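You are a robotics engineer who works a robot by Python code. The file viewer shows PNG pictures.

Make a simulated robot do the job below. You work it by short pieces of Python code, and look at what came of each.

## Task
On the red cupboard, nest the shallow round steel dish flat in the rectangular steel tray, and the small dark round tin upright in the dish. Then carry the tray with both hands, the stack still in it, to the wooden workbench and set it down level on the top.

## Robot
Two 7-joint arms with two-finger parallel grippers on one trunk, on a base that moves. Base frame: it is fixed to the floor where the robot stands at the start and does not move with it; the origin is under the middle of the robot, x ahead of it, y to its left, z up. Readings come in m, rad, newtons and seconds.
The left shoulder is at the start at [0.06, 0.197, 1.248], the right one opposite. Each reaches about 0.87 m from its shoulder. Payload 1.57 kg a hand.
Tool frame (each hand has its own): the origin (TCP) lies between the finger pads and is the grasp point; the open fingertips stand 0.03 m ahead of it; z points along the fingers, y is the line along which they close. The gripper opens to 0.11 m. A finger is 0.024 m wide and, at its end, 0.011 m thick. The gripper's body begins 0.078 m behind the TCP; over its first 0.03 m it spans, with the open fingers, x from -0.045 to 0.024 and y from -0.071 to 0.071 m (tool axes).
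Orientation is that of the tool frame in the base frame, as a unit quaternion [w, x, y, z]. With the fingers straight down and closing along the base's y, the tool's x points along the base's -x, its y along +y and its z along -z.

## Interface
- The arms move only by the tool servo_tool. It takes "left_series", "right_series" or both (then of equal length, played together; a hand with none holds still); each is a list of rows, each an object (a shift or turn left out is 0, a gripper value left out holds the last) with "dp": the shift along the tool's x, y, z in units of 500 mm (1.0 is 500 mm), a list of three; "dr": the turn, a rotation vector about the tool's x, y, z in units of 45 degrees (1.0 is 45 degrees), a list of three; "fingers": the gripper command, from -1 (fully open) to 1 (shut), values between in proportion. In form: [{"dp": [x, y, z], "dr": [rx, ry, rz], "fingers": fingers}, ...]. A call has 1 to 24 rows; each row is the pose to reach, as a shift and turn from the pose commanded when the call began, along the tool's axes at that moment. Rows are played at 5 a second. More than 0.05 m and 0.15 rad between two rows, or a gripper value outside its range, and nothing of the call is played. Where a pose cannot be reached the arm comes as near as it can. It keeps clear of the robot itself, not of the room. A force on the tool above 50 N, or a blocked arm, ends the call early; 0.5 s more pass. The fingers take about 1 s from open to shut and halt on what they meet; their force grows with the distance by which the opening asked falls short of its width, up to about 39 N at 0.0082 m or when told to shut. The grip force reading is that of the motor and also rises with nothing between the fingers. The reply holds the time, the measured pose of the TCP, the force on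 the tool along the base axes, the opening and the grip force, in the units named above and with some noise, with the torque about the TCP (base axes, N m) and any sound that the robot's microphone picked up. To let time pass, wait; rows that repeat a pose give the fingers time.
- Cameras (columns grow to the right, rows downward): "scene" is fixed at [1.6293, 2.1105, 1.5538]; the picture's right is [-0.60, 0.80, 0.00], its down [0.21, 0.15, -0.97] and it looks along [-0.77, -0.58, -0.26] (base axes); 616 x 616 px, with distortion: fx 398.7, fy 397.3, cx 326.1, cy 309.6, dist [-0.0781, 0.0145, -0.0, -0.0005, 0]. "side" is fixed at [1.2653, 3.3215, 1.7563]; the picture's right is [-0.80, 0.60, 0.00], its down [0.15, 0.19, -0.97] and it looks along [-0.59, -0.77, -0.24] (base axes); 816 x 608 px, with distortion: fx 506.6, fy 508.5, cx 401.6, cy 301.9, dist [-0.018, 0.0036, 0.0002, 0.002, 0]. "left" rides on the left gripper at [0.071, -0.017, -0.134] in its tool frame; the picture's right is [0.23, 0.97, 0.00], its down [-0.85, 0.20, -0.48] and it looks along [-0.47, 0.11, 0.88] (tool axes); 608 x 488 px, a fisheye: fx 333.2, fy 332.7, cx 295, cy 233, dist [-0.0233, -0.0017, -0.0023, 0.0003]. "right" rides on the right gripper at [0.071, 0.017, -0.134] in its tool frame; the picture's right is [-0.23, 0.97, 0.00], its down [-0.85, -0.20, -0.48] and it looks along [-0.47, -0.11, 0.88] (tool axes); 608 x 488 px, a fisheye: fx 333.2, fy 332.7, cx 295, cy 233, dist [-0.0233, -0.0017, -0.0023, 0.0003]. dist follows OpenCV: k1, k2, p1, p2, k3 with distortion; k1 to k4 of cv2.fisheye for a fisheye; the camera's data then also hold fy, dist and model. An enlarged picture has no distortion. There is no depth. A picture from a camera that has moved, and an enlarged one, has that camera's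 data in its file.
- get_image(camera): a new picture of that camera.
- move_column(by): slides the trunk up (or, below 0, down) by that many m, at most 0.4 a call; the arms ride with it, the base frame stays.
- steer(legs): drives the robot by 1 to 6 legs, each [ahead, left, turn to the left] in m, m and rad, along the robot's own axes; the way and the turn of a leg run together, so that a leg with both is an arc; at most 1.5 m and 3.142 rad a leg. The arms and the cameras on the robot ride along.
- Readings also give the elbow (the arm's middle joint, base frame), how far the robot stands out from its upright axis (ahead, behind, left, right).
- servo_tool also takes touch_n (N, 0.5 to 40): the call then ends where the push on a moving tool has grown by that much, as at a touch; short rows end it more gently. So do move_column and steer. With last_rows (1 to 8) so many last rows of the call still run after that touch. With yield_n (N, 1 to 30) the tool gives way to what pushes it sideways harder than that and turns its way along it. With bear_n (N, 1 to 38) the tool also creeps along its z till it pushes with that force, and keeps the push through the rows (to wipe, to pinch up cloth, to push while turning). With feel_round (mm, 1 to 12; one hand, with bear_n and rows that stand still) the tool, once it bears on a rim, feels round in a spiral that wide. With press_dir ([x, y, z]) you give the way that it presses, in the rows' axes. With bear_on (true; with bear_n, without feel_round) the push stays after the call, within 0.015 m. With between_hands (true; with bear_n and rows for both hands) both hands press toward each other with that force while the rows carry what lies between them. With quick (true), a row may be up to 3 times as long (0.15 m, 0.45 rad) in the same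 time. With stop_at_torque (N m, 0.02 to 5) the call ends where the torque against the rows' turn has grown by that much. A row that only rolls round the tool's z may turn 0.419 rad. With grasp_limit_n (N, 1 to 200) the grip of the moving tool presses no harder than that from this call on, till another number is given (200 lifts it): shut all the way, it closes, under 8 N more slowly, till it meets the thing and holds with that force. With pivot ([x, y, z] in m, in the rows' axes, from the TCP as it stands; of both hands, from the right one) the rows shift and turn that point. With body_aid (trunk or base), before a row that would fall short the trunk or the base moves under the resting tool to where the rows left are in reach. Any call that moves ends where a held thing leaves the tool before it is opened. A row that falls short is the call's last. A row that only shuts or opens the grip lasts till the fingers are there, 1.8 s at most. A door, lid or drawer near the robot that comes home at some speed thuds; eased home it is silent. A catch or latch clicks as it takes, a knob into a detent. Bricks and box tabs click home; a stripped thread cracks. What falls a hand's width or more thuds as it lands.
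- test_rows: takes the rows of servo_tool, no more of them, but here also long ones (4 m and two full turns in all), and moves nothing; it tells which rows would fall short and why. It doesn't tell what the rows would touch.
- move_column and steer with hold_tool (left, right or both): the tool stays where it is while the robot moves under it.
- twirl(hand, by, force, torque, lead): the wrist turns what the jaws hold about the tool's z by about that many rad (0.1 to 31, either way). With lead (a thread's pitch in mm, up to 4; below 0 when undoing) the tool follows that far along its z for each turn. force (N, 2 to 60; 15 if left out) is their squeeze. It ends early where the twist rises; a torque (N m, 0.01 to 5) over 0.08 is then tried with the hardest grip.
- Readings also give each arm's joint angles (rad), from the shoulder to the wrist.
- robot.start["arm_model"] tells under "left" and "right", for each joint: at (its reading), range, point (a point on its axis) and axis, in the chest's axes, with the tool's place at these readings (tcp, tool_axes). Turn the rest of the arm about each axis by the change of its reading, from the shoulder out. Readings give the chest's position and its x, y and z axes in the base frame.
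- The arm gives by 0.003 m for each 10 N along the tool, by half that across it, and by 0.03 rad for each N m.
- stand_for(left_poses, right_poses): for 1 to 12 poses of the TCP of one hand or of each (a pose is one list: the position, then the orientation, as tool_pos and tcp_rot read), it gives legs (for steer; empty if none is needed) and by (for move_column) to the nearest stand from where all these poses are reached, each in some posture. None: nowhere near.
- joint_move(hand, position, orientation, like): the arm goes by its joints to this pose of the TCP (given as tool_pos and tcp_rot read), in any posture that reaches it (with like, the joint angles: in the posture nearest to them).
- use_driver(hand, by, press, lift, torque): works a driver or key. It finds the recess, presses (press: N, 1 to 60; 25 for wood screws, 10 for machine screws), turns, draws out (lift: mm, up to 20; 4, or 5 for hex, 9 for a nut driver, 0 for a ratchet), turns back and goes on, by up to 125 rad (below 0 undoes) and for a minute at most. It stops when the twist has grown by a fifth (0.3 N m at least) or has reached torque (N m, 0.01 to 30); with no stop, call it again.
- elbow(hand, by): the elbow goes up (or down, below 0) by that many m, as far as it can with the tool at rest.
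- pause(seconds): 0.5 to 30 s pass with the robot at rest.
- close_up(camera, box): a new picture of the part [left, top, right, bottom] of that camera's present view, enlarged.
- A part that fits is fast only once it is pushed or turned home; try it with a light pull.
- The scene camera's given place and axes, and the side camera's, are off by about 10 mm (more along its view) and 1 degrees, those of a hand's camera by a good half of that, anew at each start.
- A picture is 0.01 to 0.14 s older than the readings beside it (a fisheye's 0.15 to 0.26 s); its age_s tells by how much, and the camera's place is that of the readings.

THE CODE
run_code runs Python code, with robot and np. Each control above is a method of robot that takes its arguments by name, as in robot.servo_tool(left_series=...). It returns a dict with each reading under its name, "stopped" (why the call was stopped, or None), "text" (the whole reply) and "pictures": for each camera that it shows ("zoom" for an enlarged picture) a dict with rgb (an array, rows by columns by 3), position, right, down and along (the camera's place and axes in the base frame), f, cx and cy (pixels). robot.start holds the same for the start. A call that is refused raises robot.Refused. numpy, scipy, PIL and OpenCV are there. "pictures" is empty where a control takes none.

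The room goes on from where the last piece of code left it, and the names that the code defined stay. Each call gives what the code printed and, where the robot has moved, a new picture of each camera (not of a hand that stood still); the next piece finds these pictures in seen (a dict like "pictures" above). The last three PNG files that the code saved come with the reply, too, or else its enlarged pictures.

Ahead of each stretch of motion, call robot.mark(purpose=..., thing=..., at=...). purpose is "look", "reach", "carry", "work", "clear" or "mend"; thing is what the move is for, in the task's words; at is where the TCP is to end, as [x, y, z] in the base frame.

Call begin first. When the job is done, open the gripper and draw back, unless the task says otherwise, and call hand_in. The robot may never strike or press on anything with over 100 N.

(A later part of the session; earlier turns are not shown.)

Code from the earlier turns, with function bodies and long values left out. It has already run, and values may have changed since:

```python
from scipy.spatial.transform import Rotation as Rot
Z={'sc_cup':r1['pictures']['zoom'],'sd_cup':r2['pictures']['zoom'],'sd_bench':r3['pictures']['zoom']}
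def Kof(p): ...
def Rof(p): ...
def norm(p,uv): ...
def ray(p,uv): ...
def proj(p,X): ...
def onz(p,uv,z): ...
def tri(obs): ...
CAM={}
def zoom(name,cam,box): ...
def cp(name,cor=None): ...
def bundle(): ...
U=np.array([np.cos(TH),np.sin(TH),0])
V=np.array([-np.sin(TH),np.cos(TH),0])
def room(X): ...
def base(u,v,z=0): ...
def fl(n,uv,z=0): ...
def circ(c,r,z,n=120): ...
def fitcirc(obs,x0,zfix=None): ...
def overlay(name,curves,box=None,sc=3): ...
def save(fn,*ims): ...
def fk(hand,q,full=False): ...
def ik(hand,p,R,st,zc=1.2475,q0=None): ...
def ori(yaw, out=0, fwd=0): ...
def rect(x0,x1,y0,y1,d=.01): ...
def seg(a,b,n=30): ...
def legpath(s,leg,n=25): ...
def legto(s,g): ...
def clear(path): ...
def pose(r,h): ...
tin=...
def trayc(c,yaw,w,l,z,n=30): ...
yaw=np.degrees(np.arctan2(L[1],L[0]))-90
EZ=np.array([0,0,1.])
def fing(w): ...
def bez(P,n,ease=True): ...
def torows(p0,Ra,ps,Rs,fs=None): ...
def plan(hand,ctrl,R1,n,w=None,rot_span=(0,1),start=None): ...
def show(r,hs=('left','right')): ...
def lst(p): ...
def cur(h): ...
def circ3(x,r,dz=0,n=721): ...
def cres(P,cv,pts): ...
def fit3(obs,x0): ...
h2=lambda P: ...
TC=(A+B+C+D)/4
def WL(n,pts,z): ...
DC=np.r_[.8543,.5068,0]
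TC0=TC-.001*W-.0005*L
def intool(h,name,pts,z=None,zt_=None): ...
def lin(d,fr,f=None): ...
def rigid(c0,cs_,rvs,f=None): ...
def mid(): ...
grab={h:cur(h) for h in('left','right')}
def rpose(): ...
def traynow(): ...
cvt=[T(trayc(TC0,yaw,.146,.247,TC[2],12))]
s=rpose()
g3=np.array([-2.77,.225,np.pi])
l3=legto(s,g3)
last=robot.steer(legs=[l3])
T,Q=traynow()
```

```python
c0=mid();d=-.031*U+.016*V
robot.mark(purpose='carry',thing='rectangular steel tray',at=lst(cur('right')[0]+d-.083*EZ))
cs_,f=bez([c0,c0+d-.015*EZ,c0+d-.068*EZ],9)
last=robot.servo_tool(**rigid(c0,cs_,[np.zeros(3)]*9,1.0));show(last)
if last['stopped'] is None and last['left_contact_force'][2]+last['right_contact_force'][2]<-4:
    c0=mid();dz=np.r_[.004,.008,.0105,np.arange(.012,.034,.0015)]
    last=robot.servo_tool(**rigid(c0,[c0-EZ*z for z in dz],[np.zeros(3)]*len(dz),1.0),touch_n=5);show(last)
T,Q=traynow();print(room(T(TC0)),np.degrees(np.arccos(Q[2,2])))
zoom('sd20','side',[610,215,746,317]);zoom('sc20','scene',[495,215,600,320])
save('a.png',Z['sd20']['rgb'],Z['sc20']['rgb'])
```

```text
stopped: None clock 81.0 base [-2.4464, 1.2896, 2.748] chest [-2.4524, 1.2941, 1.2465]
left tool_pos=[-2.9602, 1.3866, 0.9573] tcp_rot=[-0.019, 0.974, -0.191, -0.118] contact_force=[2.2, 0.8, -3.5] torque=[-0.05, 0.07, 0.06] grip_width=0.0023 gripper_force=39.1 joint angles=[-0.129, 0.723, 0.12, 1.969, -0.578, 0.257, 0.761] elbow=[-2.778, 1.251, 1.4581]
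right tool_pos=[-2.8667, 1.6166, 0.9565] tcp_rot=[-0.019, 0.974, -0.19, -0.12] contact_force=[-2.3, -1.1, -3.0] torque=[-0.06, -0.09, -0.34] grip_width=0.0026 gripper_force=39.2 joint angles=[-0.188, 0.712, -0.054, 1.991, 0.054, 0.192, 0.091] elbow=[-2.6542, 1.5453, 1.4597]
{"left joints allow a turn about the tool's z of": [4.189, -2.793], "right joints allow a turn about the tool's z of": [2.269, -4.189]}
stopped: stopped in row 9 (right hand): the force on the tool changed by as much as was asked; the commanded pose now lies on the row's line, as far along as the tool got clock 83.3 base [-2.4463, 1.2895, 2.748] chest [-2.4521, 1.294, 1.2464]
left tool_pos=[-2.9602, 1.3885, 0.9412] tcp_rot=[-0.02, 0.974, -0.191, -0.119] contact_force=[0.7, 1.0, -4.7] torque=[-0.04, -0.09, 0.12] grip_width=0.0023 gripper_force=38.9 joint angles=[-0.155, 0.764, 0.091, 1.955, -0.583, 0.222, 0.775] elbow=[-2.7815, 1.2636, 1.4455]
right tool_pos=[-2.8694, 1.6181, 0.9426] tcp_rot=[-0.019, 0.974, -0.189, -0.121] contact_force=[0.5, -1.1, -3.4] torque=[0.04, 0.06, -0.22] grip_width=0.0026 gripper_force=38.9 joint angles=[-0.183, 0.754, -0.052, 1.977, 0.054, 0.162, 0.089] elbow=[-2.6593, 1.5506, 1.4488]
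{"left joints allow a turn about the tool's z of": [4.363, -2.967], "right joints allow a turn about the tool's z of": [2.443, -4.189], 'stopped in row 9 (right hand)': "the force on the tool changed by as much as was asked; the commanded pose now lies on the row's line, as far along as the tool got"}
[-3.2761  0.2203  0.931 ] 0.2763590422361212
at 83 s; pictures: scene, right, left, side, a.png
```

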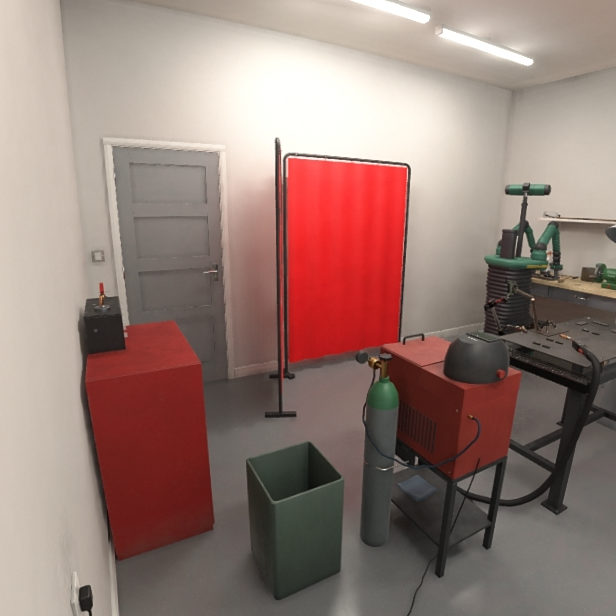

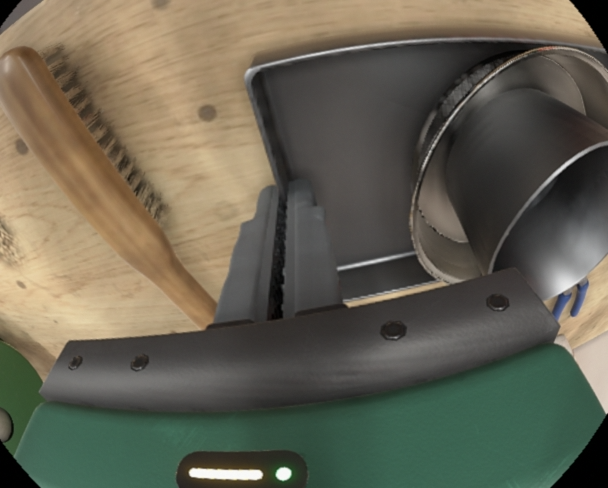

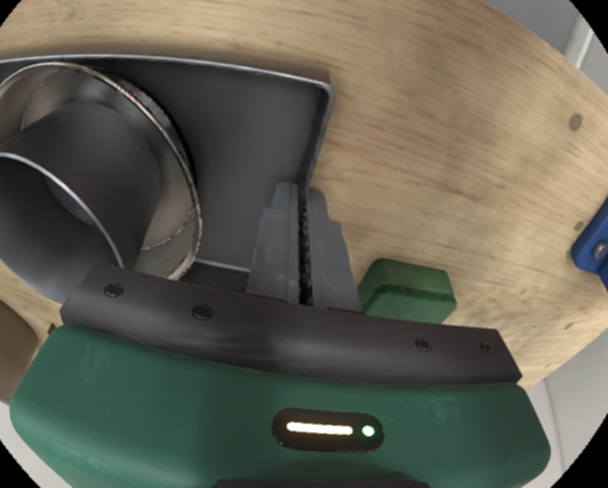

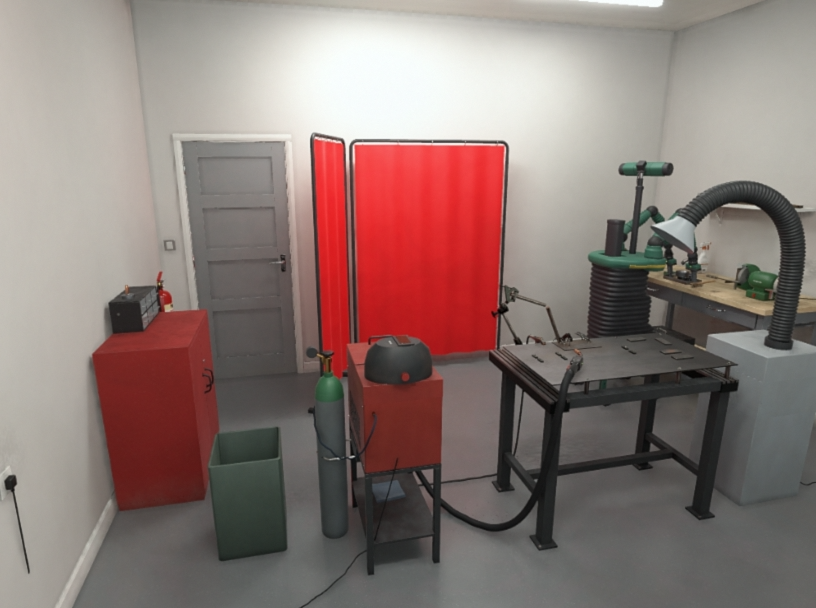

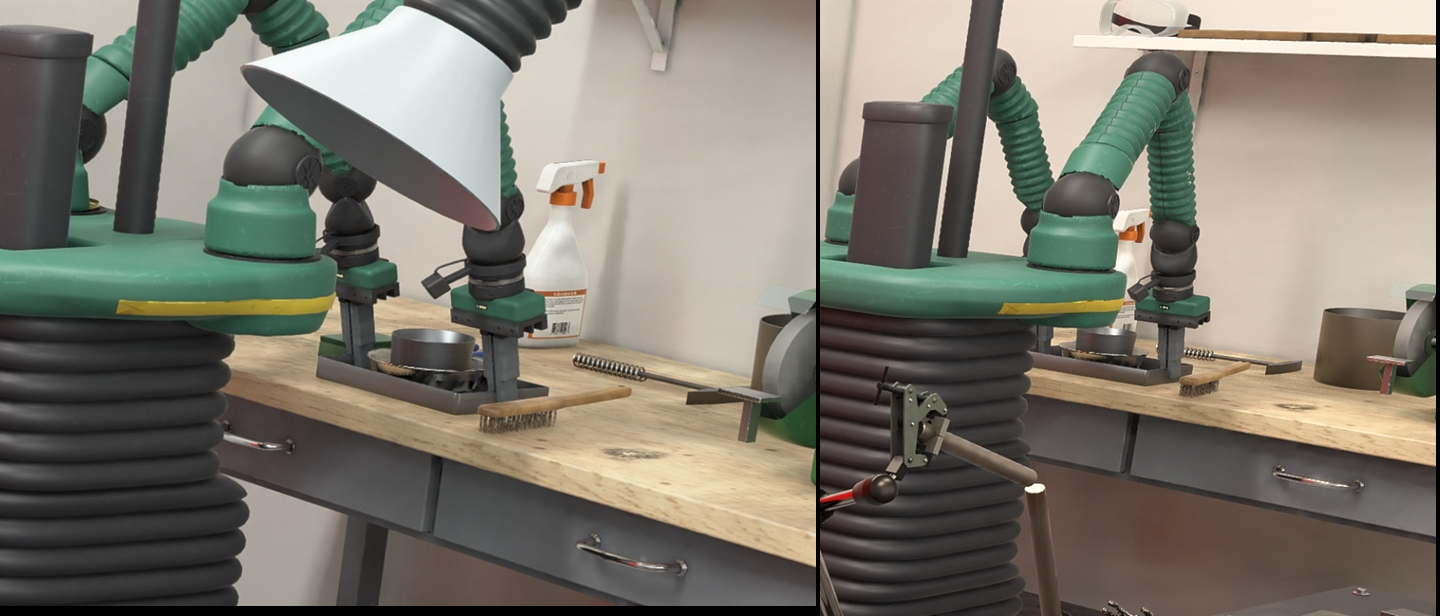

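```python
c0=mid()
last=robot.servo_tool(**rigid(c0,[c0-EZ*z for z in(.001,.0017)],[np.zeros(3)]*2,1.0));show(last)
fz=last['left_contact_force'][2]+last['right_contact_force'][2];print(fz)
if fz>-4:
    T,Q=traynow();TB=T(TC0);cvt=[T(trayc(TC0,yaw,.146,.247,TC[2],25)),T(circ(DC[:2],.0752,.945,60)),T(circ(DC[:2],tin[2],.978,50))]
    ser={}
    for h in('left','right'):
        p,R=cur(h);ps,f=bez([p,p-.11*R[:,2],p+.16*EZ+.075*U],9)
        ws=[.028]+[.028 if q[2]-p[2]<.085 else min(.11,.028+(q[2]-p[2]-.085)*1.6) for q in ps]
        ser[h+'_series']=torows(p,R,[p]+list(ps),[R]*10,[fing(w) for w in ws])
    robot.mark(purpose='clear',thing='rectangular steel tray',at=lst(ps[-1]))
    last=robot.servo_tool(**ser);show(last)
    zoom('sd21','side',[630,230,736,310]);zoom('sc21','scene',[505,225,600,320]);zoom('r21','right',[230,130,530,430]);zoom('l21','left',[60,130,360,430])
    save('a.png',Z['sd21']['rgb'],Z['sc21']['rgb']);save('b.png',overlay('l21',cvt,box=[0,0,608,608],sc=1),overlay('r21',cvt,box=[0,0,608,608],sc=1))
```

```text
stopped: None clock 83.9 base [-2.4464, 1.2896, 2.748] chest [-2.4502, 1.2928, 1.2473]
left tool_pos=[-2.9599, 1.3874, 0.9405] tcp_rot=[-0.021, 0.974, -0.191, -0.118] contact_force=[2.3, 1.0, -3.0] torque=[0.1, 0.18, 0.05] grip_width=0.0023 gripper_force=39.1 joint angles=[-0.15, 0.768, 0.093, 1.955, -0.583, 0.218, 0.771] elbow=[-2.784, 1.2588, 1.4478]
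right tool_pos=[-2.8682, 1.6163, 0.9414] tcp_rot=[-0.02, 0.974, -0.189, -0.121] contact_force=[-2.8, -0.1, 0.6] torque=[-0.08, -0.2, -0.25] grip_width=0.0026 gripper_force=39.1 joint angles=[-0.188, 0.756, -0.056, 1.977, 0.054, 0.161, 0.091] elbow=[-2.6597, 1.5481, 1.4508]
{"left joints allow a turn about the tool's z of": [4.363, -2.967], "right joints allow a turn about the tool's z of": [2.443, -4.189]}
-2.4
stopped: None clock 88.1 base [-2.4463, 1.2895, 2.748] chest [-2.4481, 1.2927, 1.2453]
left tool_pos=[-2.8904, 1.3588, 1.0996] tcp_rot=[-0.019, 0.974, -0.191, -0.118] contact_force=[0.4, 0.5, -0.3] torque=[0.01, 0.04, 0.0] grip_width=0.1102 gripper_force=0.0 joint angles=[0.042, 0.211, 0.354, 2.215, -0.309, 0.518, 0.553] elbow=[-2.6654, 1.175, 1.5432]
right tool_pos=[-2.7967, 1.5855, 1.1024] tcp_rot=[-0.018, 0.974, -0.193, -0.122] contact_force=[-0.1, 1.1, -0.3] torque=[0.01, -0.01, 0.0] grip_width=0.1096 gripper_force=0.0 joint angles=[-0.298, 0.173, -0.131, 2.248, -0.019, 0.475, 0.187] elbow=[-2.5151, 1.51, 1.5488]
{"left joints allow a turn about the tool's z of": [4.189, -2.618], "right joints allow a turn about the tool's z of": [3.142, -4.189]}
at 88 s; pictures: scene, right, left, side, a.png, b.png
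```

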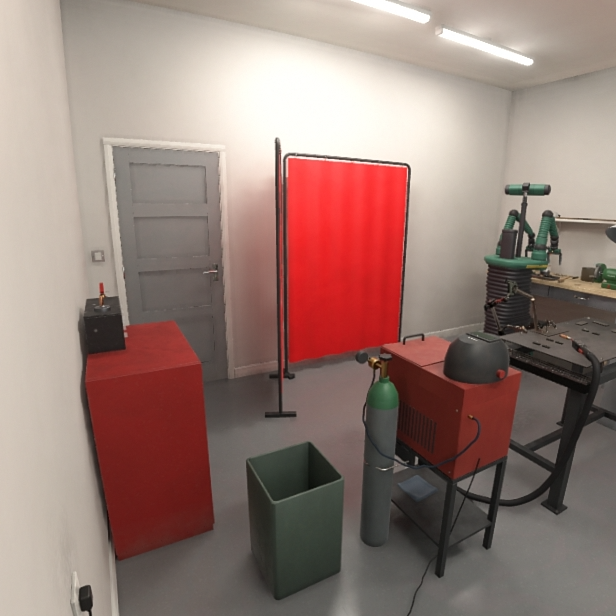

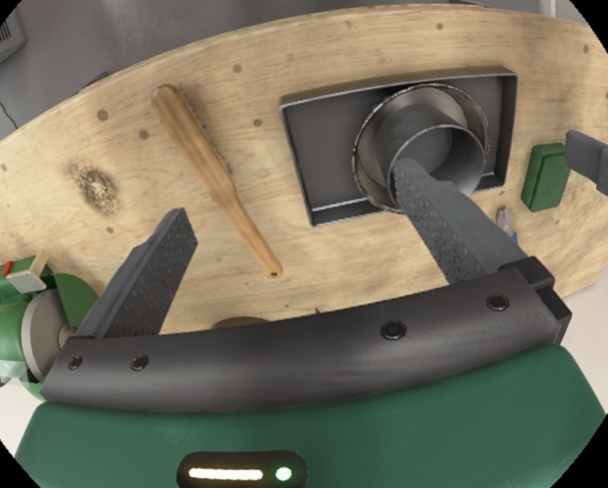

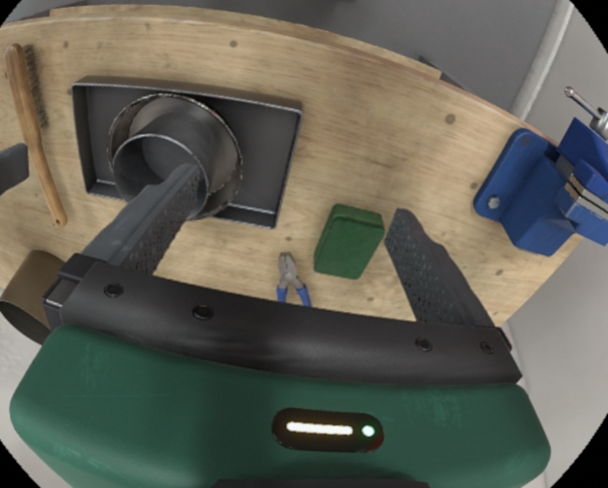

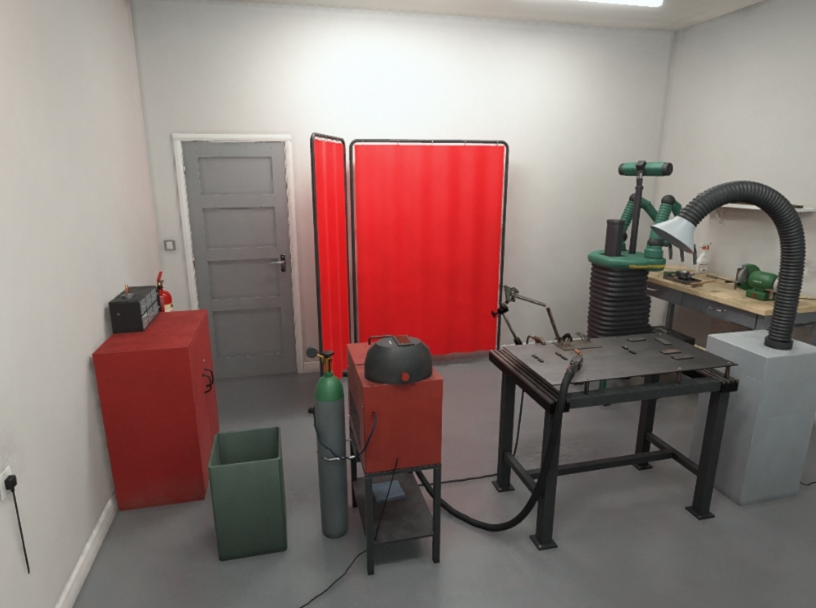

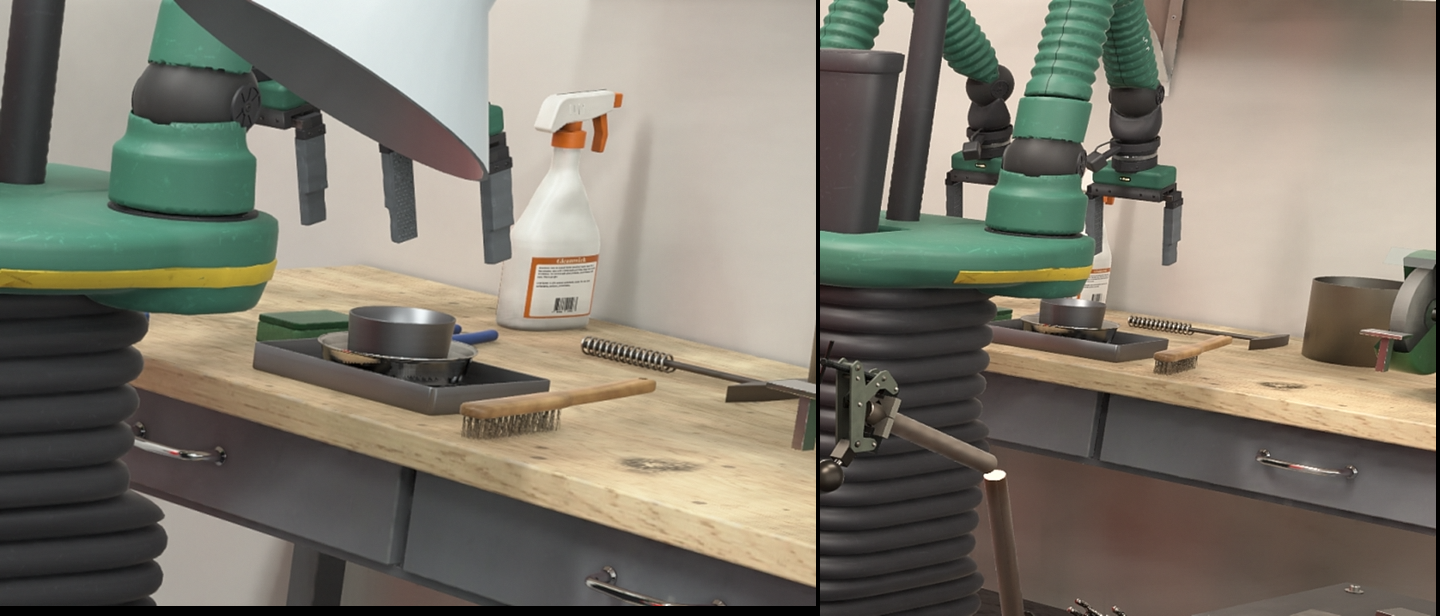

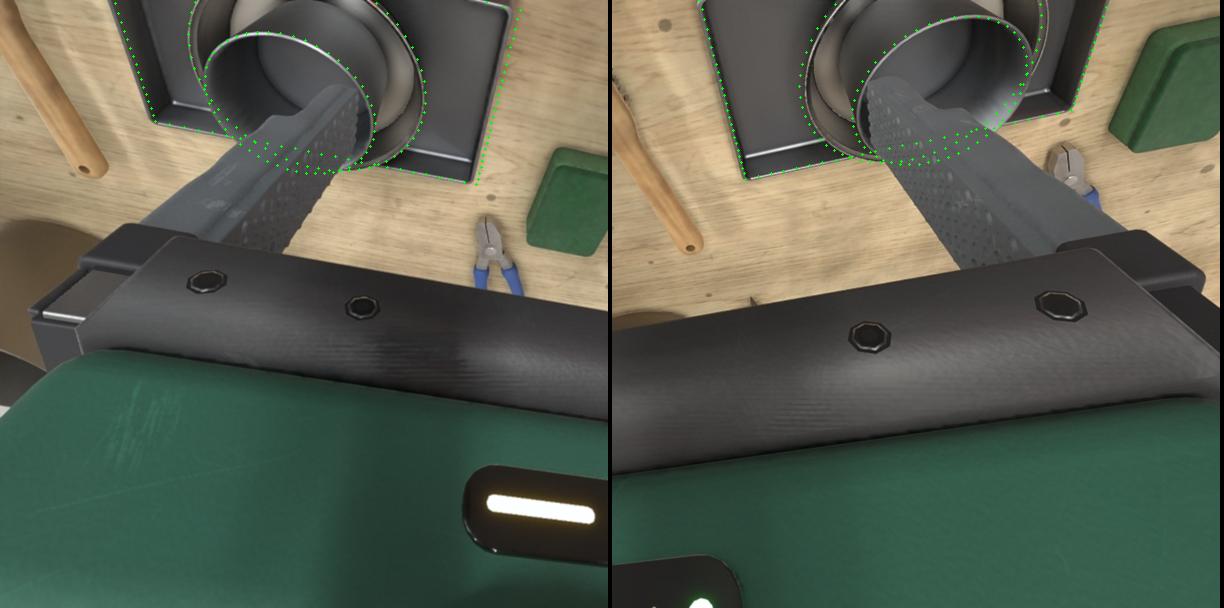

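Request:
hand_in()

```text
Handed in.
```

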